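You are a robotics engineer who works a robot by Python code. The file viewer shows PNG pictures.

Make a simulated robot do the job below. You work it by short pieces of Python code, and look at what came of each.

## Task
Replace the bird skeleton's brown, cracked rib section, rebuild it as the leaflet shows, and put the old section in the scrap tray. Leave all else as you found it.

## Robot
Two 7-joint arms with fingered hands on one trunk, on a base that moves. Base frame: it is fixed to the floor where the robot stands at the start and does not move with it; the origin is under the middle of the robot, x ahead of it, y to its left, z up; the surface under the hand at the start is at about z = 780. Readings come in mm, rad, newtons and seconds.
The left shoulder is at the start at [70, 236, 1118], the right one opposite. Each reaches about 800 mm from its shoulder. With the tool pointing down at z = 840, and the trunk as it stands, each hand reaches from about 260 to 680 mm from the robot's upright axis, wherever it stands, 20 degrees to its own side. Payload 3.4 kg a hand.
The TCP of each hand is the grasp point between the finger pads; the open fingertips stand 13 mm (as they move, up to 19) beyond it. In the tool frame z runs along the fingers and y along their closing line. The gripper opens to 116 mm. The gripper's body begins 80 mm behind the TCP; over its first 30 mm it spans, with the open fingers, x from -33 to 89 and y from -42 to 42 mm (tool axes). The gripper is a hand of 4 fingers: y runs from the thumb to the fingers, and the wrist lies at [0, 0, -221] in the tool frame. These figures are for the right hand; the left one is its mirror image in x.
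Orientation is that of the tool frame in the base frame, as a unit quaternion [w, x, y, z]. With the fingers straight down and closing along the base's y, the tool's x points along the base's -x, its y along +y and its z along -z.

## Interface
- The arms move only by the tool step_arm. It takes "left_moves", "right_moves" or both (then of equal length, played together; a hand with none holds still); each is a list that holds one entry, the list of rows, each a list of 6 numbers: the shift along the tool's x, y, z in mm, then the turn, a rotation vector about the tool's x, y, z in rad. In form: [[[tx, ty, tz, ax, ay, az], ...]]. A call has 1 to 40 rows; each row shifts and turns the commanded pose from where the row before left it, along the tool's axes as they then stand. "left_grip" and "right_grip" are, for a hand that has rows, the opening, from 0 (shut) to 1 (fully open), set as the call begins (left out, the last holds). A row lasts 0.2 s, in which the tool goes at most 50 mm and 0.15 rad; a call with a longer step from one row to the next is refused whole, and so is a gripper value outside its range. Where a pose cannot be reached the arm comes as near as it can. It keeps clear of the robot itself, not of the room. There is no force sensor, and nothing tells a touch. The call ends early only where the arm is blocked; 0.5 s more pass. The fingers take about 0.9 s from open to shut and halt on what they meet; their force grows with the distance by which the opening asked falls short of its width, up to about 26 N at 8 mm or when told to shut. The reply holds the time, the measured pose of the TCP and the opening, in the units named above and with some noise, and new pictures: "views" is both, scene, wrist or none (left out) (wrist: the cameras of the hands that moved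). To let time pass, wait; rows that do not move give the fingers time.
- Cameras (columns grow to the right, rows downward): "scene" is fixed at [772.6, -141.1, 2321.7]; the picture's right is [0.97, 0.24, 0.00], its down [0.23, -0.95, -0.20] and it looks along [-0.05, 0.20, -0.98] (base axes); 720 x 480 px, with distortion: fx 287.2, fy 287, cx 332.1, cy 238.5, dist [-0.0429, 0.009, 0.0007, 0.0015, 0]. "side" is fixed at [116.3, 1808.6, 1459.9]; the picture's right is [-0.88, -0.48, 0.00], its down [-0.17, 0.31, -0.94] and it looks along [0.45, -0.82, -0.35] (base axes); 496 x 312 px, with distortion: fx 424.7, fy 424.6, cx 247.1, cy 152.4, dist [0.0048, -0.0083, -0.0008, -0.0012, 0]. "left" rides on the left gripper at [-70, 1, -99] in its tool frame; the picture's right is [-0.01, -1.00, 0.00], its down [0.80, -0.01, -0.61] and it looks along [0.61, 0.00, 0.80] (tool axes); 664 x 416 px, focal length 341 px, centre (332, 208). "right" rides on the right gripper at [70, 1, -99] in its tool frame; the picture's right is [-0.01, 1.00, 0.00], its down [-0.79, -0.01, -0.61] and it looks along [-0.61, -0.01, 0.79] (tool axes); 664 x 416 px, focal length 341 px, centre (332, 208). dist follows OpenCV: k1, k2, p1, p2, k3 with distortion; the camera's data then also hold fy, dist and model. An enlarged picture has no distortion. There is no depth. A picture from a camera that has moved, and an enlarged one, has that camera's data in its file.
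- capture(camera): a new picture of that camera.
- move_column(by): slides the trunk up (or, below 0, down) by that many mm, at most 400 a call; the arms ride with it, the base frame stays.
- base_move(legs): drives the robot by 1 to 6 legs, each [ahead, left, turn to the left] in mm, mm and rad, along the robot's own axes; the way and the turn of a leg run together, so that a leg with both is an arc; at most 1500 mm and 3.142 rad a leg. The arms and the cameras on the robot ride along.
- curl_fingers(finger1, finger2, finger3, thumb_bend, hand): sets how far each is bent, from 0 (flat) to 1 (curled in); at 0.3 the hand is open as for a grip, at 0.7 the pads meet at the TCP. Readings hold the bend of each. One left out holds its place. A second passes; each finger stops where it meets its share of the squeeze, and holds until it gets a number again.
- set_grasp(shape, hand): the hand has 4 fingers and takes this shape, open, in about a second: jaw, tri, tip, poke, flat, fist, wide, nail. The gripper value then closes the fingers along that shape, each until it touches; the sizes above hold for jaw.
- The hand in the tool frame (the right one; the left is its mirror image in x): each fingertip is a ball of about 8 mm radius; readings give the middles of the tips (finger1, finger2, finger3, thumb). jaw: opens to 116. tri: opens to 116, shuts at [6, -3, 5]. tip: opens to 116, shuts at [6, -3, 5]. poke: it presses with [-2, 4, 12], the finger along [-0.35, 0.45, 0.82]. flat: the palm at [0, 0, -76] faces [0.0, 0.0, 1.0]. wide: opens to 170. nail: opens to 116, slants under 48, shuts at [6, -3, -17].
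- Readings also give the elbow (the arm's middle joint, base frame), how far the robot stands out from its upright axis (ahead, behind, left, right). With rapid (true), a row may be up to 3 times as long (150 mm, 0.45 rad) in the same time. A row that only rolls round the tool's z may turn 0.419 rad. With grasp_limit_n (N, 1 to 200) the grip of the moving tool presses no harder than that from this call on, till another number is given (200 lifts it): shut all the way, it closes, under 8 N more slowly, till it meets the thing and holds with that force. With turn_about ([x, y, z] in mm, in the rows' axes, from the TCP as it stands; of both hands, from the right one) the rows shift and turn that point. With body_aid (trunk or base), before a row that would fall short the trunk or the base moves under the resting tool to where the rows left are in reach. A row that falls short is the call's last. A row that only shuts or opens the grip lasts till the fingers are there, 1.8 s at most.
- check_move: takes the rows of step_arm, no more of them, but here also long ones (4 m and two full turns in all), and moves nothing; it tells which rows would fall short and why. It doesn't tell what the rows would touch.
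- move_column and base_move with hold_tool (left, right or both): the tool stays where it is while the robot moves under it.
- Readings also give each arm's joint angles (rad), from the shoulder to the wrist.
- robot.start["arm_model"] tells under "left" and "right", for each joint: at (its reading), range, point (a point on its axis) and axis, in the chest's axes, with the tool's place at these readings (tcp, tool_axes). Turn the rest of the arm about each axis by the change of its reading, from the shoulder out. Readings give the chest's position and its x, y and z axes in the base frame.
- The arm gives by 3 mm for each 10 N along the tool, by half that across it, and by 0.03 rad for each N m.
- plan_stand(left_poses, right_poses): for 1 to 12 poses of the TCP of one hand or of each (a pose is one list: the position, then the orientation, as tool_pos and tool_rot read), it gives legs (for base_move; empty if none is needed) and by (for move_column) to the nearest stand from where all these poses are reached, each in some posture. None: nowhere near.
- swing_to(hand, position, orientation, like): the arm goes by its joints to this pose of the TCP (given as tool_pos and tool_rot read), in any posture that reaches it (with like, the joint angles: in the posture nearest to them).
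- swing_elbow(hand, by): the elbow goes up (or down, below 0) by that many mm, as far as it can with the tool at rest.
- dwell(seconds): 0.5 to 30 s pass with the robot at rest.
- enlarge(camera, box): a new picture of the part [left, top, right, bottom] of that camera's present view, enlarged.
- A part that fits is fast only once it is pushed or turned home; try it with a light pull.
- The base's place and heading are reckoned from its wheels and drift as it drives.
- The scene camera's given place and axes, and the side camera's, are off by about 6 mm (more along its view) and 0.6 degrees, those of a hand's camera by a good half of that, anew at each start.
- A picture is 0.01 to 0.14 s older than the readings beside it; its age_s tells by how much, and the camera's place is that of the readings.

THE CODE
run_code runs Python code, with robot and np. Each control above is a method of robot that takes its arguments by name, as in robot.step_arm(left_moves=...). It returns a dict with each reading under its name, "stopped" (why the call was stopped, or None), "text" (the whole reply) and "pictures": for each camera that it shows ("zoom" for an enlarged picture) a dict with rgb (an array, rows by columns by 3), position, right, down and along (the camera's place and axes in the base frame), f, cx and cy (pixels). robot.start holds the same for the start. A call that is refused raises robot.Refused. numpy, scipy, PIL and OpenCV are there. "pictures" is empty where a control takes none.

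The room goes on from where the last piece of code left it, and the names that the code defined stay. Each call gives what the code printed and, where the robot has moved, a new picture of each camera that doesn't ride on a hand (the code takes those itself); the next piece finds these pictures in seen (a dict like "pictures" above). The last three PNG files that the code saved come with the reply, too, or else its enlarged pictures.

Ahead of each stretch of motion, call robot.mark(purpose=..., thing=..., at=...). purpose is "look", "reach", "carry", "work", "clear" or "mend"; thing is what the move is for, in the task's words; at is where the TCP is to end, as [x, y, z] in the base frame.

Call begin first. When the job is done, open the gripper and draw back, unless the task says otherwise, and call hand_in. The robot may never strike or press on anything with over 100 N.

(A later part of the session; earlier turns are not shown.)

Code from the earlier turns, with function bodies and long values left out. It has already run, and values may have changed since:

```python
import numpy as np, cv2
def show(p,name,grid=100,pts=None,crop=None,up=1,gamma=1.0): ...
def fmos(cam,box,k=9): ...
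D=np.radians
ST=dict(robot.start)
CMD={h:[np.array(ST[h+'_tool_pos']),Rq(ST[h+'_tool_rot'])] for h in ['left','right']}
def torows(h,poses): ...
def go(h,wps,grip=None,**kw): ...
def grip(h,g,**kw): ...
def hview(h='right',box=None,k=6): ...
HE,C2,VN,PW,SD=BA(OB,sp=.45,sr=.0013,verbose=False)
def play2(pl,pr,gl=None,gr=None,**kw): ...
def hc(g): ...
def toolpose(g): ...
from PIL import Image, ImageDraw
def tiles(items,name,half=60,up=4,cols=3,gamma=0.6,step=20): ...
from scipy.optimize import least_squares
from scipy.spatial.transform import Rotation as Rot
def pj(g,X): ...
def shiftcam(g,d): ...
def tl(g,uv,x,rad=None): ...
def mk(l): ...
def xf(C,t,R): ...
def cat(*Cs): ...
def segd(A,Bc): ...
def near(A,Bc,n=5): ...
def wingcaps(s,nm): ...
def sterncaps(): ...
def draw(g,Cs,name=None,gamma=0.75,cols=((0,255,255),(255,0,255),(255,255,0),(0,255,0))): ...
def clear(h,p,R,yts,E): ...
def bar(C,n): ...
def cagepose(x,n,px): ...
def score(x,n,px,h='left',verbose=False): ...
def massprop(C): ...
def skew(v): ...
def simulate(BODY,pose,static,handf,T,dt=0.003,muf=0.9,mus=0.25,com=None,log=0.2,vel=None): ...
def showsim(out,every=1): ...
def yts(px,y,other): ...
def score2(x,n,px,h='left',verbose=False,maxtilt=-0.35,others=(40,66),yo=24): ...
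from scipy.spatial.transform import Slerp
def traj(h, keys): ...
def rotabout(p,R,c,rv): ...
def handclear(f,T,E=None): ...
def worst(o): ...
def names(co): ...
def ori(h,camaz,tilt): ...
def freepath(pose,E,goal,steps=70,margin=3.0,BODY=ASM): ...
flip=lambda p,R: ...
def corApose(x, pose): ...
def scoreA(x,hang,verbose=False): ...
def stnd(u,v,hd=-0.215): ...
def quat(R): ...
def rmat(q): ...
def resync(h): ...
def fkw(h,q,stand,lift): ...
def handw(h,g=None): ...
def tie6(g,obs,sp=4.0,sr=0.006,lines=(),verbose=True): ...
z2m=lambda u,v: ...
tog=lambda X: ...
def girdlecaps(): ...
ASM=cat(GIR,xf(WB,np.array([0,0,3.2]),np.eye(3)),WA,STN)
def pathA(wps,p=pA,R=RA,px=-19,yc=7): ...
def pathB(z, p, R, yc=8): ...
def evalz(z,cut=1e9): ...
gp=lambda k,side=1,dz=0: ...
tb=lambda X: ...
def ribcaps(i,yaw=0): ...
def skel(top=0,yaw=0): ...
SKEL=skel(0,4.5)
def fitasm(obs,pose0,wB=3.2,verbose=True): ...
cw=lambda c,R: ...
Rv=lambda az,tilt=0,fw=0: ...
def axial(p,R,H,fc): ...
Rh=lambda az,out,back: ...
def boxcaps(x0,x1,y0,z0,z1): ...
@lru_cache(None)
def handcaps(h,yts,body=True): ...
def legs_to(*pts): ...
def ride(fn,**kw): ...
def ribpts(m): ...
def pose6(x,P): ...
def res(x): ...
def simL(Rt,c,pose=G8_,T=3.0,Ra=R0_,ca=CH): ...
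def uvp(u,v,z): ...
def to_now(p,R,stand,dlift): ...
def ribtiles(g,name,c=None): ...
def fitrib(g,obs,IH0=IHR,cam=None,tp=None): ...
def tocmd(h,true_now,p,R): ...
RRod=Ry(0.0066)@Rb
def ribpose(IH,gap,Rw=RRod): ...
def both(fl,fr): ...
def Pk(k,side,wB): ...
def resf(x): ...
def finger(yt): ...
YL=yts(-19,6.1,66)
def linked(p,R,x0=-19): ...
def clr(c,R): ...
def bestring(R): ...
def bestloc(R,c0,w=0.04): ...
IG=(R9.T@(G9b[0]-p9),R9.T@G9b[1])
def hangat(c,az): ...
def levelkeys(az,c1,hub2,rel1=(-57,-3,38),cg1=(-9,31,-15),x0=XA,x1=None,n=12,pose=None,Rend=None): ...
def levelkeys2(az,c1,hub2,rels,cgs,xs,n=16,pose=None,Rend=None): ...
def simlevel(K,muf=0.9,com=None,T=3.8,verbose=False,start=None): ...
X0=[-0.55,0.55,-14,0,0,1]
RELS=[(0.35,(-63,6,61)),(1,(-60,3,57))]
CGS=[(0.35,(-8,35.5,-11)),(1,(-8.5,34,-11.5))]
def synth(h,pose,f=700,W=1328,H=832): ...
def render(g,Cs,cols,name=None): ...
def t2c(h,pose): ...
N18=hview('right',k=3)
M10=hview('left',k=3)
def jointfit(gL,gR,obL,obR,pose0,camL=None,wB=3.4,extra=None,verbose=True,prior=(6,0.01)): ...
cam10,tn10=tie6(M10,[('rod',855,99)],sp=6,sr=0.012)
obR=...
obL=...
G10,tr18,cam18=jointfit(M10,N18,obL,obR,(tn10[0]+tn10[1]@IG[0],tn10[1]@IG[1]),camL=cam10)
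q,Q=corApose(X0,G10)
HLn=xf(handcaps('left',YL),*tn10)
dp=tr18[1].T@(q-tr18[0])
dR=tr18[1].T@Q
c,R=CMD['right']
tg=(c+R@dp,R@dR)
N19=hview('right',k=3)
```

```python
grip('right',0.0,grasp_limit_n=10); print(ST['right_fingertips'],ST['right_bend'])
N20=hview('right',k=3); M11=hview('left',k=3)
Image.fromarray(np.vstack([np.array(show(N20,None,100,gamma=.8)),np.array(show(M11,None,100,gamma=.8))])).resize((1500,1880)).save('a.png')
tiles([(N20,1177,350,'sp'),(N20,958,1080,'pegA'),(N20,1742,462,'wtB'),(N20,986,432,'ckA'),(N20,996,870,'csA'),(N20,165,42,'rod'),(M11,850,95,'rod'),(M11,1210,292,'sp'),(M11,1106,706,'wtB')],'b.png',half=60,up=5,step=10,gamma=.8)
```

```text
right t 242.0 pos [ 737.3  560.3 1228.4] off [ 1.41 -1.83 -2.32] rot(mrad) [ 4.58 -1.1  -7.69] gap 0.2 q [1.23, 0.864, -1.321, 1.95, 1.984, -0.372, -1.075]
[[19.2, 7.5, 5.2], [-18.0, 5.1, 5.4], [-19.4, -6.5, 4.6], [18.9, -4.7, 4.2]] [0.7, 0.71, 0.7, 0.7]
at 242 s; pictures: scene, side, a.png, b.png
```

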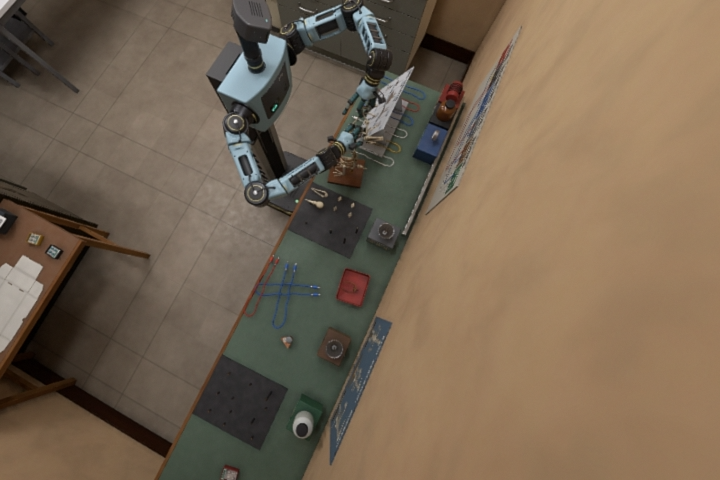

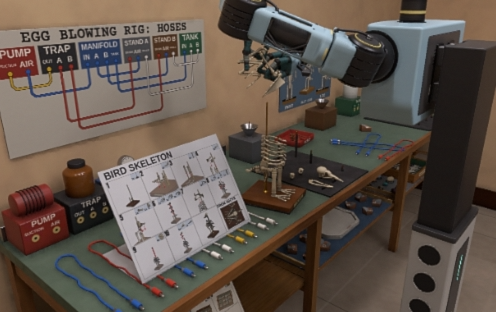

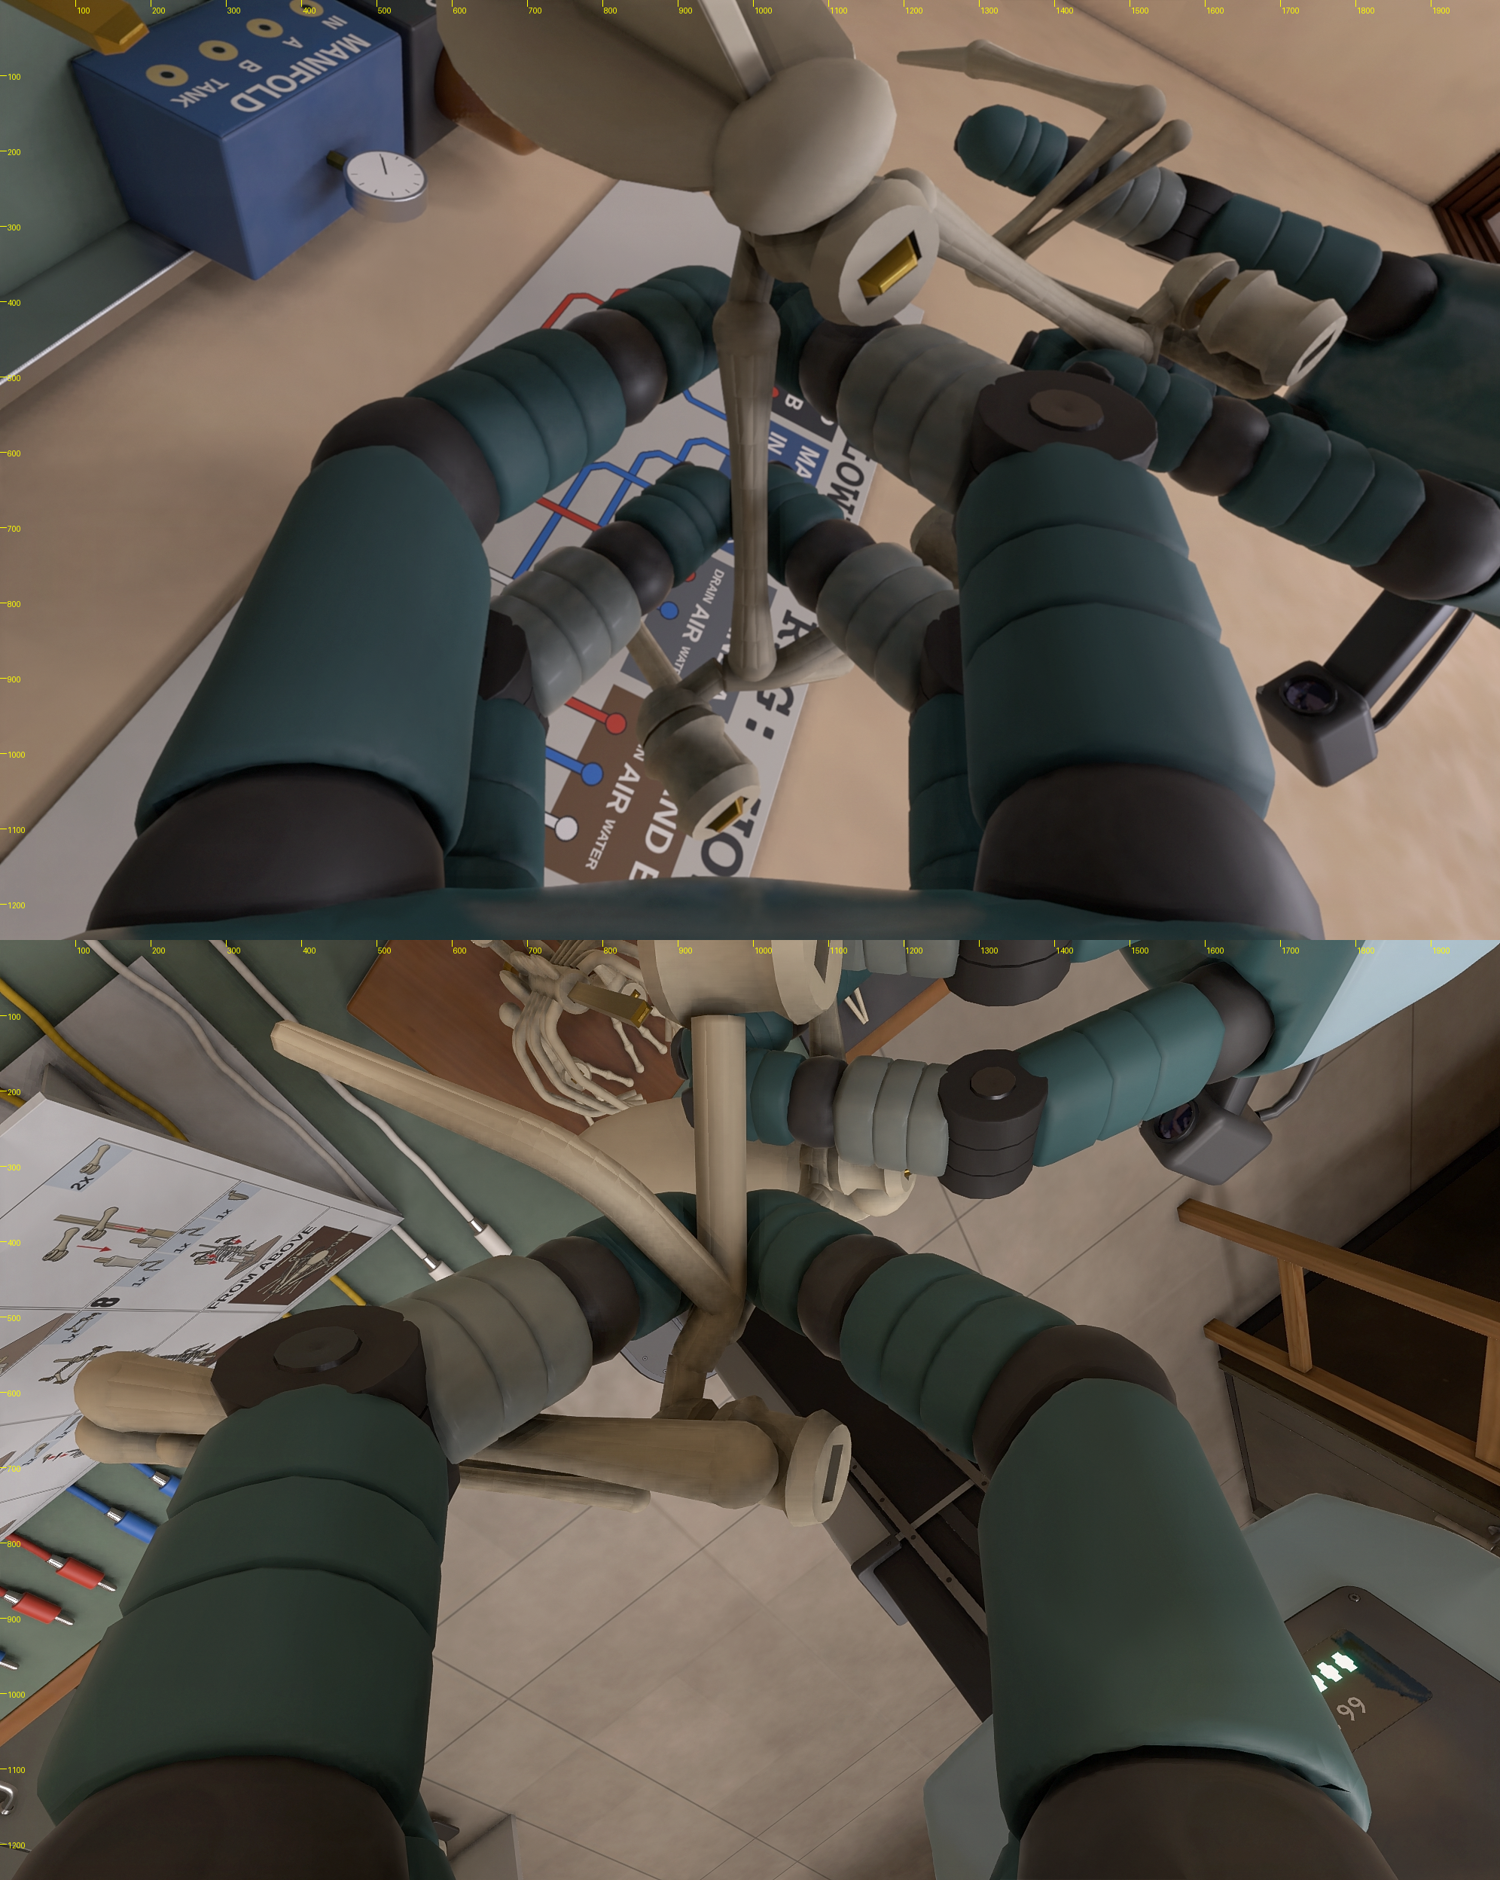

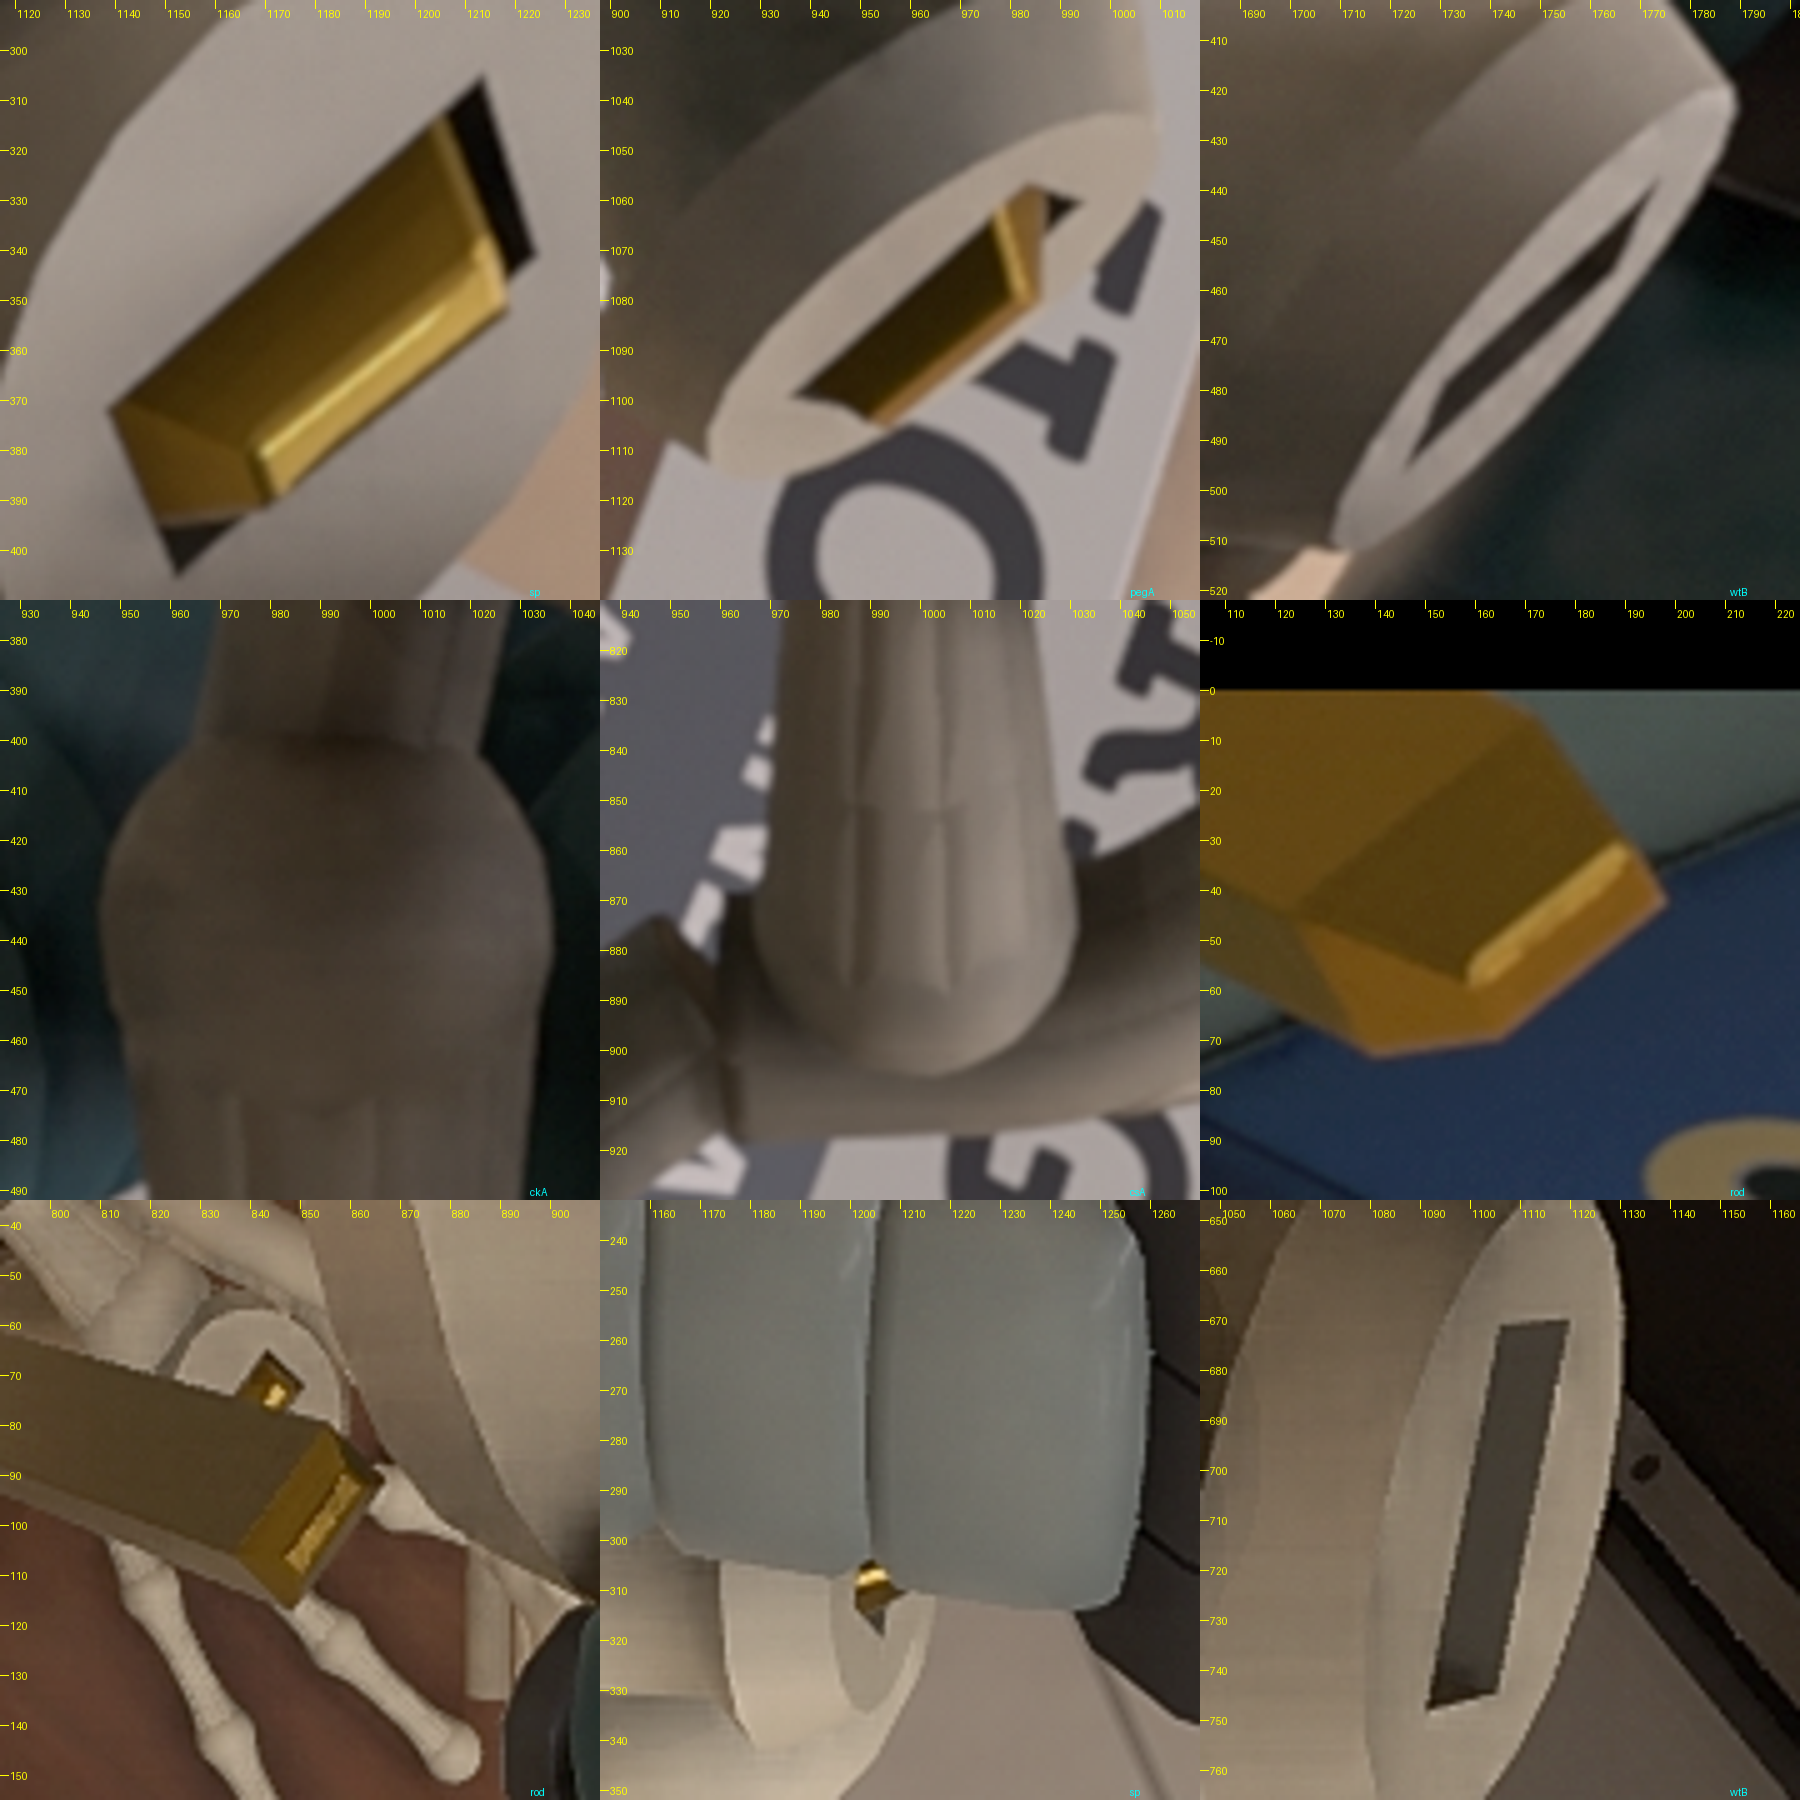

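```python
obR=[('sp',1,(1192.5,364)),('stop',1,(1181.5,355.3)),('wt',-1,(965,1079.5)),('peg',-1,(967,1091.5)),('wt',1,(1748.5,467)),('ck',-1,(991,440)),('cs',-1,(999,873))]
obL=[('stop',1,(1207.5,293)),('wt',1,(1105.5,708)),('st',1,(378,132)),('HD',1,(160,595)),('RW',1,(850,742)),((0.2,7.5,-11.3),1,(953,105))]
ex=lambda cL,cR,t,R:(pj(cR,PW['rod'])-(178,50))/3
G11,tr20,cam20=jointfit(M10,N20,obL,obR,G10,camL=cam10,extra=ex)
print('right true-cmd',tr20[0]-CMD['right'][0],np.degrees(Rot.from_matrix(tr20[1]@CMD['right'][1].T).as_rotvec()))
Xn=least_squares(lambda x:(lambda q,Q:np.r_[q-tr20[0],100*Rot.from_matrix(Q@tr20[1].T).as_rotvec()])(*corApose(x,G11)),X0).x; print('right now',Xn)
cN=tn10[0]+tn10[1]@[-19,0,-8]; print(cN, least_squares(lambda x:Rot.from_matrix(Rh(*x)@(G11[1].T@tn10[1]).T).as_rotvec(),[-70,19,63]).x,G11[1].T@(cN-G11[0]))
def levelkeys3(G,L,hub2,rels,cgs,xs,n=16,Rend=None):
    ph,Rhg=G; c1=L[0]+L[1]@[-19,0,-8]; cg0=Rhg.T@(c1-ph); Rend=RRod if Rend is None else Rend; c2=hub2+Rend@np.array(cgs[-1][1],float)
    sg=Slerp([0,1],Rot.from_matrix([Rhg,Rend])); sl=Slerp([0]+[r[0] for r in rels],Rot.from_matrix([Rhg.T@L[1]]+[Rh(*r[1]) for r in rels])); out=[]
    ip=lambda L,s:np.array([np.interp(s,[a for a,_ in L],[v[i] for _,v in L]) for i in range(len(L[0][1]))])
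    for f in np.linspace(0,1,n+1):
        s=f*f*(3-2*f); c=c1+(c2-c1)*s; Rg=sg(s).as_matrix(); pg=c-Rg@ip([(0,cg0)]+cgs,s)
        q,Q=corApose(ip(xs,s),(pg,Rg)); out.append((cw(c,Rg@sl(min(s,1)).as_matrix()),(q,Q),(pg,Rg)))
    return out
def simlevel2(K,muf=0.9,com=None,T=3.8,verbose=False):
    n=len(K)-1
    kl=[(0,*K[0][0],YL)]+[(0.8+2.4*i/n,*k[0],YL) for i,k in enumerate(K)]
    kr=[(0,*K[0][1],(6,)*4)]+[(0.8+2.4*i/n,*k[1],(6,)*4) for i,k in enumerate(K)]
    fl=traj('left',kl); o=simulate(ASM,K[0][2],None,both(fl,traj('right',kr)),T,muf=muf,log=0.06,com=com)
    fm=max(max([0]+list(a[3].values())) for a in o if a[0]>0.9); p,R=o[-1][1:3]
    print('hub off',(p-K[-1][2][0]).round(1),'rot',np.degrees(Rot.from_matrix(R@K[-1][2][1].T).as_rotvec()).round(1),'Fmax',round(fm,1),{f'{a}/{b}':float(v) for (a,b),v in o[-1][3].items()})
    if verbose: showsim(o[::6])
    return o
hub2=PW['rod']+[0,0,75]
for X1_ in ([-0.55,0.55,-5.5,0,0,0],[-0.5,0.55,-5.5,0,0,0]):
    K=levelkeys3(G11,tn10,hub2,RELS,CGS,[(0,Xn),(0.12,[Xn[0],Xn[1],-6.5,0,0,-1]),(1,X1_)]); o=simlevel2(K)
for l,r,g in K[::2]: print(near(xf(ASM,*g),SKEL,1),near(xf(handcaps('right',(6,)*4),*r),cat(SKEL,xf(handcaps('left',YL),*l)),1),near(xf(handcaps('left',YL),*l),SKEL,1))
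```

```text
girdle [ 747.7  572.3 1284.3] up [0.56 0.4  0.72] wB 4.3 right cam shift [-0.5  7.2 -1.3] [0.11 0.09 0.02] 
res [-0.  -0.1 -0.3  0.2  0.2 -0.   0.4  1.  -0.3  0.2  0.2 -0.2  0.3 -0.2 -0.2  0.2 -0.2  0.2  1.  -0.8  0.1  0.1 -0.2 -0.3 -0.7  0.6  0.  -0.  -0.1  1.2 -0.2
  0.2  0.2  0.   0.3]
right true-cmd [ 1.08  5.64 -2.31] [ 0.31  0.01 -0.3 ]
right now [ -0.56   0.55 -14.88  -0.     0.     2.22]
[ 731.11  607.85 1289.62] [-73.14  19.45  62.71] [-6.15 38.12 -8.85]
hub off [-1.4 -1.2  0.2] rot [-1.2  0.1 -1.3] Fmax 0.7 {'scapB/Ltip-x+y': 0.24, 'corA/tip+x-y': 0.23, 'corA/tip-x-y': 0.11}
hub off [-1.4 -1.2  0.3] rot [-1.3  0.  -1.4] Fmax 0.7 {'scapB/Ltip-x+y': 0.24, 'corA/tip+x-y': 0.23, 'corA/tip-x-y': 0.11}
[('plate', 'rod', 48.2)] [('mid+x+y', 'tip-x-y', 33.0)] [('tip-x+y', 'rod', 142.6)]
[('plate', 'rod', 44.1)] [('mid+x+y', 'tip-x-y', 33.3)] [('tip-x+y', 'rod', 138.4)]
[('plate', 'rod', 35.3)] [('mid+x+y', 'tip-x-y', 34.1)] [('tip-x+y', 'rod', 127.3)]
[('plate', 'rod', 31.0)] [('prox+x+y', 'tip+x-y', 32.8)] [('tip-x+y', 'rod', 112.0)]
[('plate', 'rod', 38.8)] [('prox+x+y', 'tip+x-y', 30.9)] [('tip-x+y', 'rod', 94.9)]
[('fingA', 'rod', 51.9)] [('prox+x+y', 'tip+x-y', 29.3)] [('tip-x+y', 'rod', 78.4)]
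[('hookA', 'rod', 46.3)] [('prox+x+y', 'tip+x-y', 28.0)] [('tip-x+y', 'rod', 64.7)]
[('hookA', 'rod', 36.1)] [('prox+x+y', 'tip+x-y', 27.1)] [('tip-x+y', 'rod', 55.6)]
[('hookA', 'rod', 32.7)] [('prox+x+y', 'tip+x-y', 26.7)] [('tip-x+y', 'rod', 52.4)]
at 242 s; pictures: none, as the robot has not moved
```

```python
def mapper(h,tn):
    d=tn[0]-CMD[h][0]; Q=CMD[h][1]@tn[1].T
    return lambda pose:(pose[0]-d,Q@pose[1])
mL,mR=mapper('left',tn10),mapper('right',tr20)
X1=[-0.55,0.55,-5.5,0,0,0]
hub2=PW['rod']+[1.2,1.2,60]; Rend=Rot.from_rotvec(D(np.array([1.0,0,0.7]))).as_matrix()@RRod
K=levelkeys3(G11,tn10,hub2,RELS,CGS,[(0,Xn),(0.12,[Xn[0],Xn[1],-6.5,0,0,-1]),(1,X1)],n=20,Rend=Rend)
pl=[mL(k[0]) for k in K[1:]]; pr=[mR(k[1]) for k in K[1:]]
print(min(near(xf(ASM,*k[2]),SKEL,1)[0][2] for k in K))
t=robot.check_move(left_moves=[torows('left',pl)],right_moves=[torows('right',pr)])['text']; print(t)
assert t.startswith('every row')
robot.mark(purpose='carry',thing='shoulder piece with wings and breastbone',at=[float(x) for x in pr[-1][0]])
play2(pl,pr)
print(ST['left_fingertips'],ST['right_fingertips'],ST['trunk travel left (down, up)'])
N21=hview('right',k=3); M12=hview('left',k=3)
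show(N21,'a.png',100,gamma=.8); show(M12,'b.png',100,gamma=.8)
W14=fmos('side',[215,50,335,200],k=8); show(W14,'c.png',100,gamma=.8)
```

```text
25.5
every row is in reach
left fingertips at the last pose, as now bent (base frame): [[707.0, 595.0, 1165.0], [711.0, 644.0, 1116.0], [651.0, 602.0, 1226.0], [701.0, 590.0, 1175.0]]
right fingertips at the last pose, as now bent (base frame): [[670.0, 557.0, 1162.0], [703.0, 539.0, 1167.0], [700.0, 529.0, 1160.0], [666.0, 547.0, 1156.0]]
left t 246.3 pos [ 695.4  610.3 1175.2] off [ 2.44 -4.13  1.44] rot(mrad) [ 0.02 -0.04 -1.67] gap 0.0 q [1.52, 0.621, -1.58, 1.279, -0.611, 1.585, -1.649]
right t 246.3 pos [ 683.   541.7 1165.6] off [ 2.73 -1.74 -0.81] rot(mrad) [ 6.08 -3.87 -6.75] gap 0.2 q [1.751, 0.726, -1.676, 2.039, 1.581, -0.953, -0.051]
[[-19.6, 8.8, 5.6], [18.6, 65.7, 3.6], [18.6, -66.0, 4.4], [-18.8, -3.9, 3.6]] [[19.0, 5.9, 5.3], [-19.5, 4.1, 4.9], [-19.4, -6.4, 4.5], [19.6, -4.2, 3.8]] [-833.0, 107.0]
at 246 s; pictures: scene, side, a.png, b.png, c.png
```

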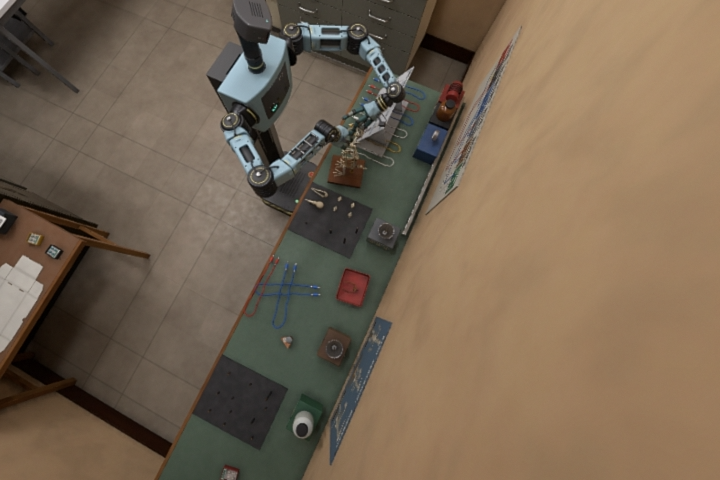

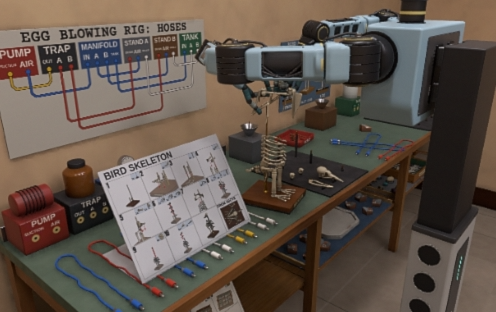

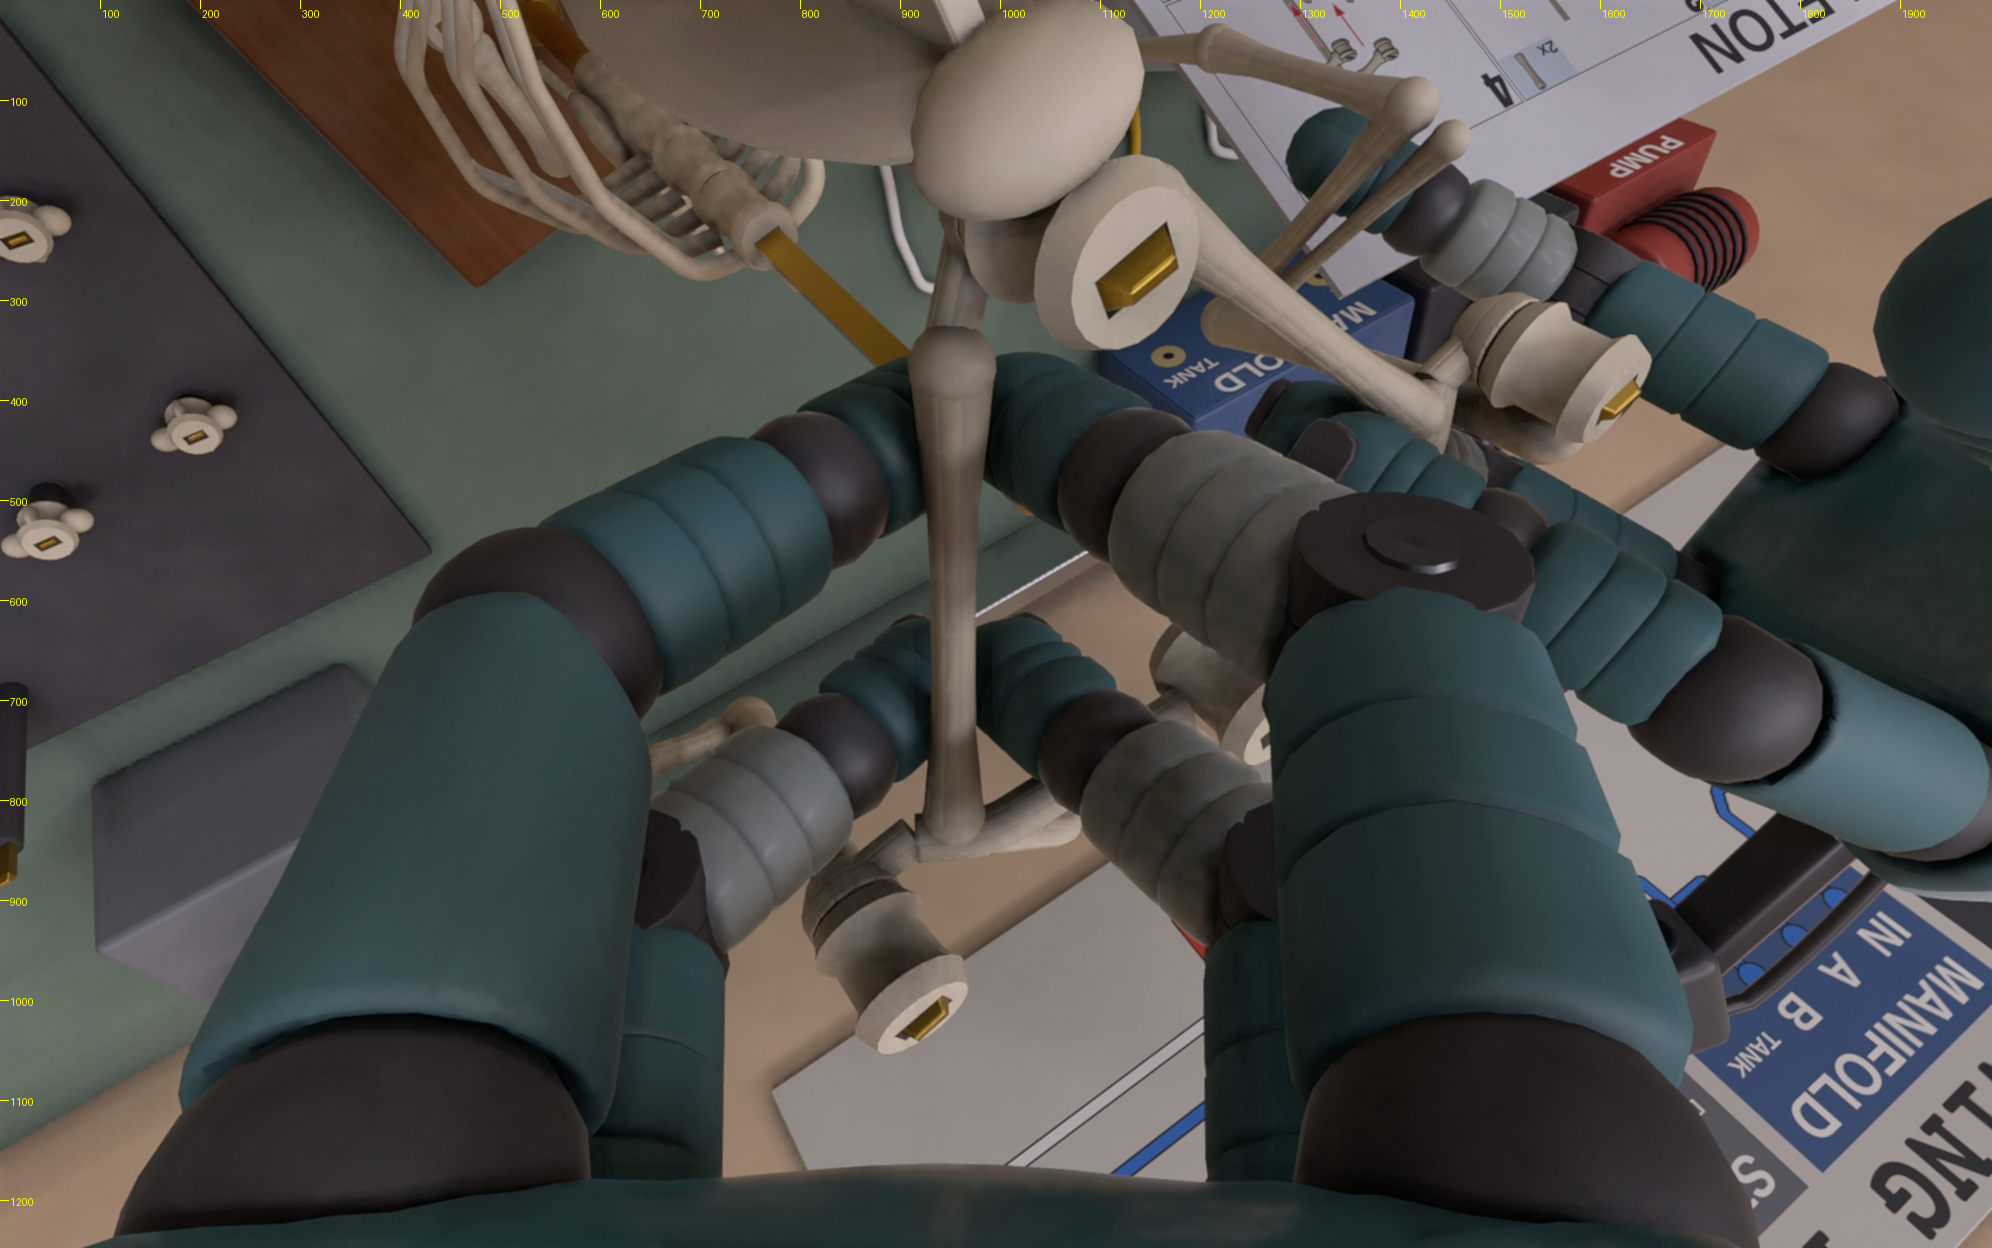

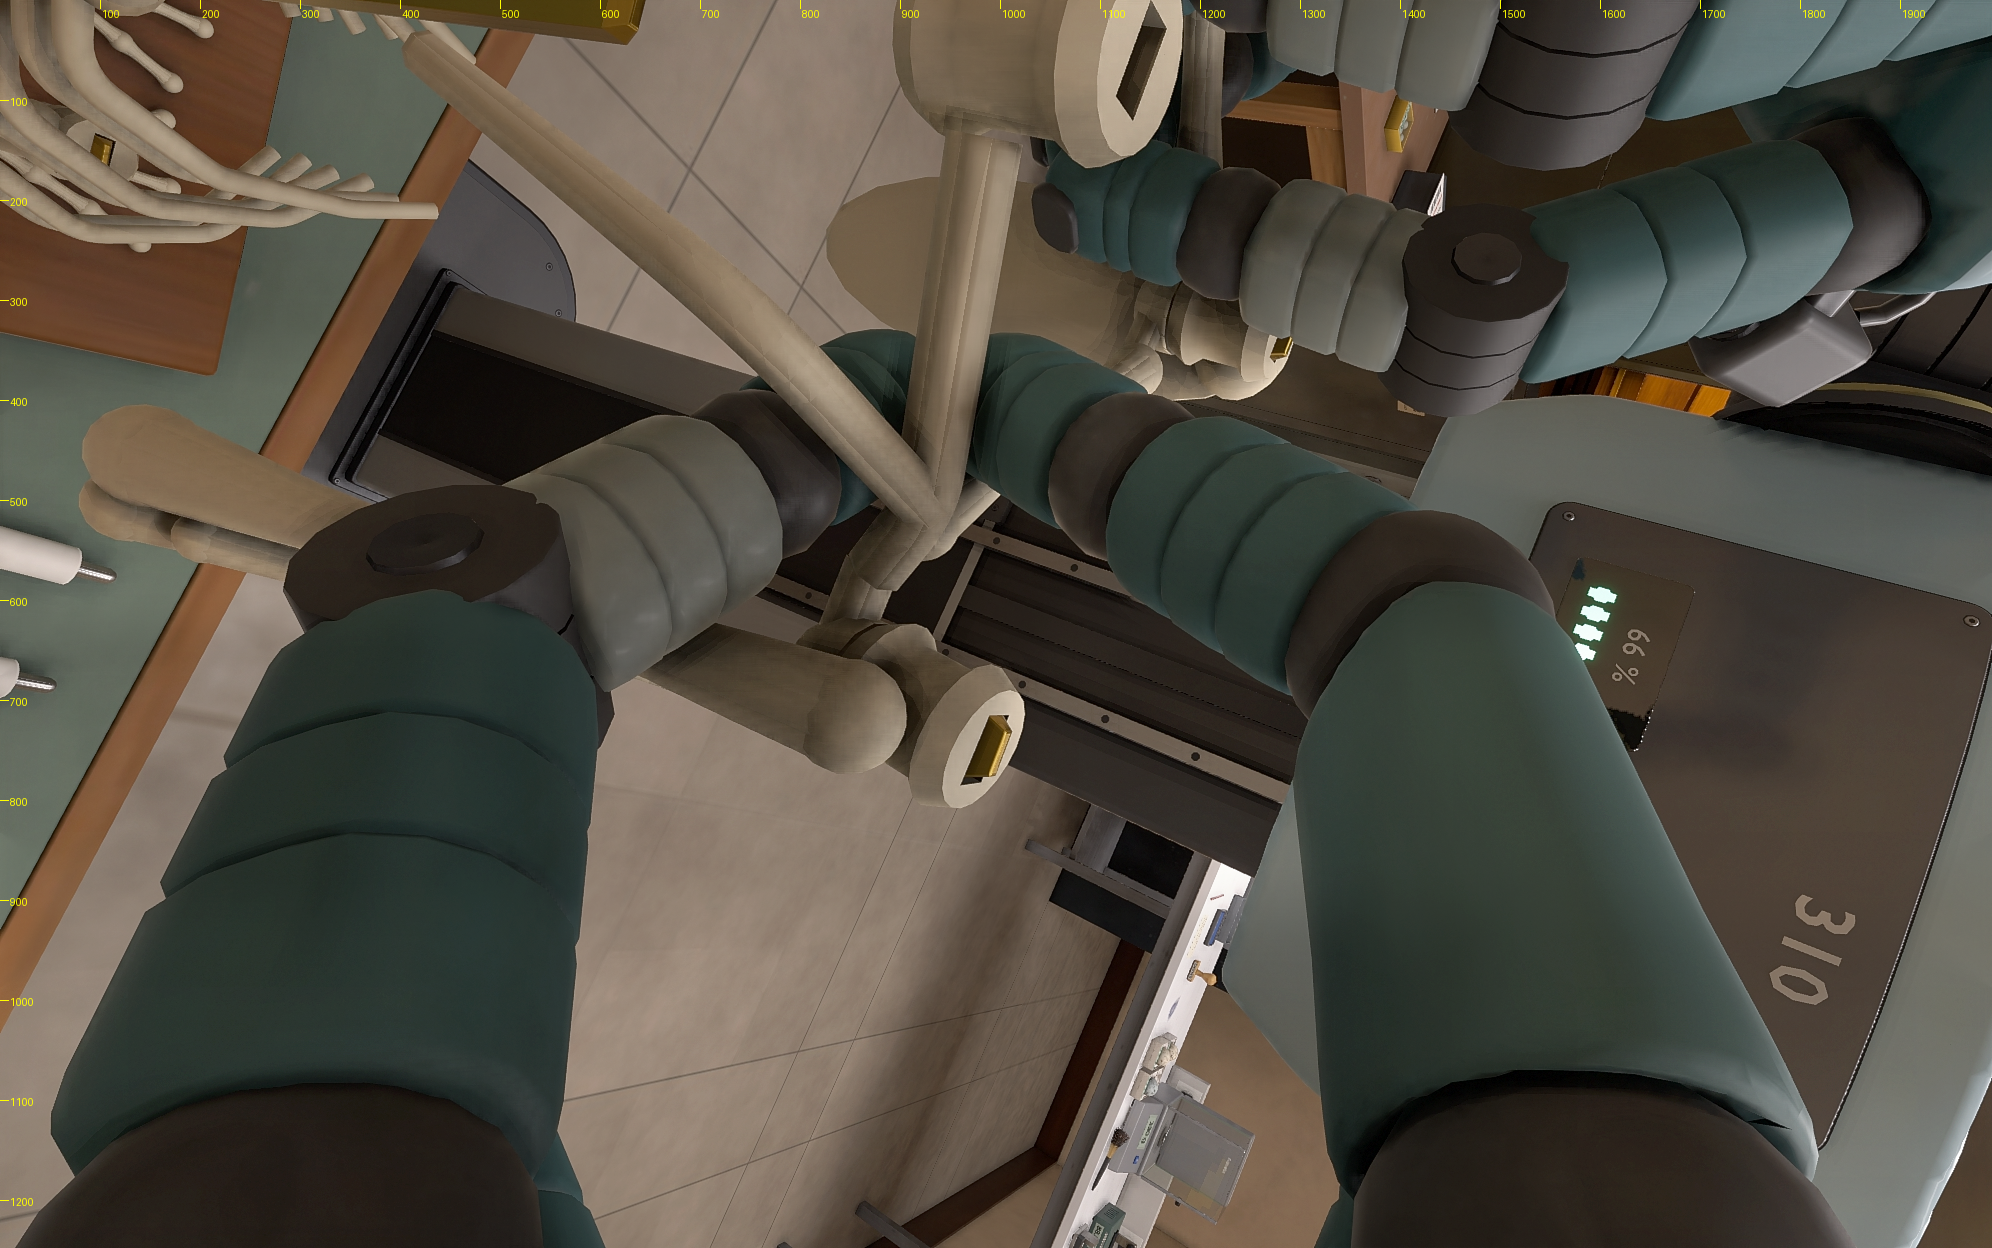

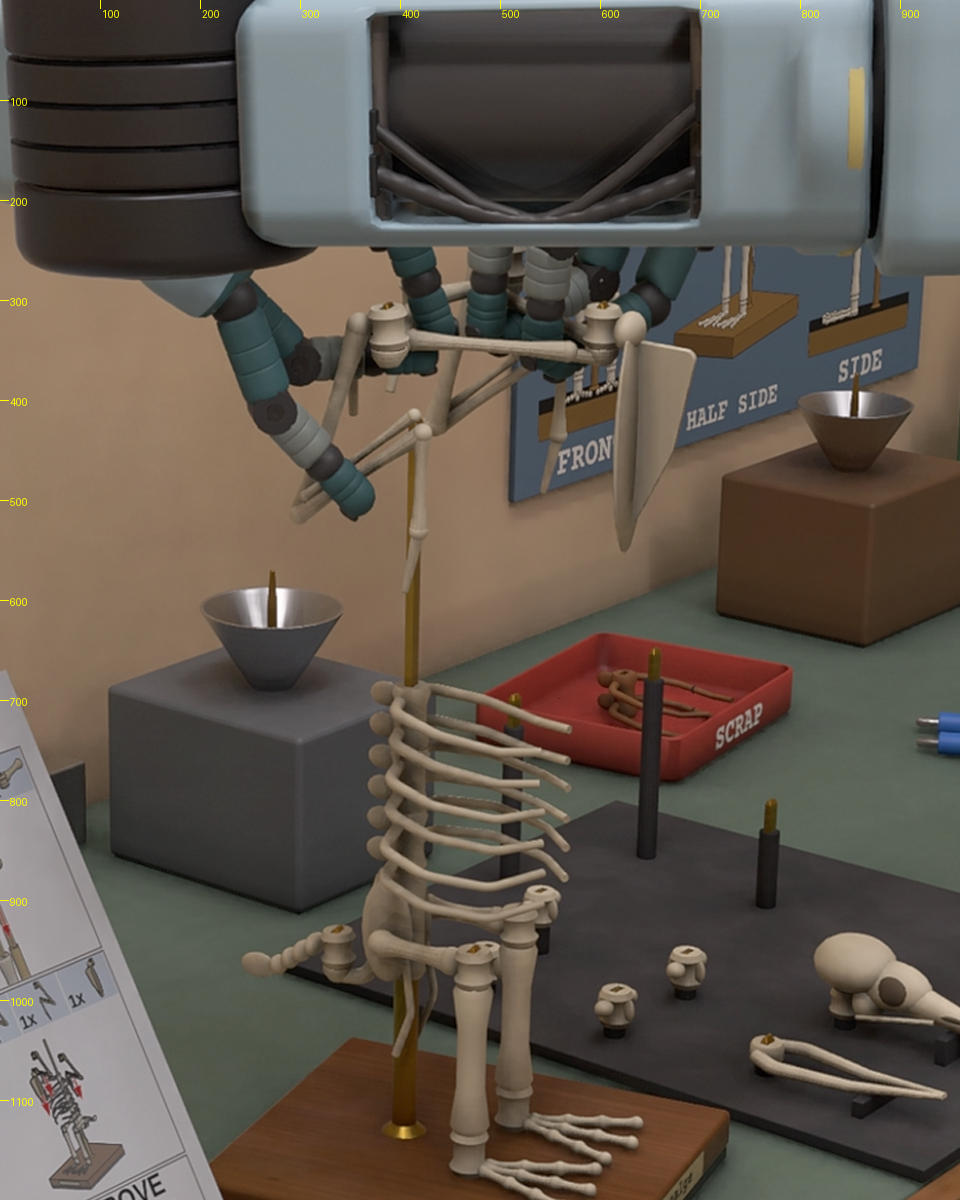

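```python
N21=hview('right',k=3); M12=hview('left',k=3)
tiles([(N21,1137,270,'sp'),(N21,926,1018,'pegA'),(N21,1620,398,'pegB'),(N21,952,365,'ckA'),(N21,955,815,'csA'),(N21,775,245,'rodhub'),(N21,880,345,'rod'),(N21,196,437,'P5'),(N21,48,543,'P6')],'a.png',half=50,up=6,step=10,gamma=.8)
tiles([(M12,1140,68,'h'),(M12,988,750,'pegB'),(M12,1280,348,'sp'),(M12,610,50,'rodtip'),(M12,103,150,'knee'),(M12,420,50,'rod'),(N21,1262,742,'h'),(N21,1020,505,'rodtip'),(N21,30,240,'P3')],'b.png',half=60,up=5,step=10,gamma=.8)
```

```text
at 246 s; pictures: a.png, b.png
```

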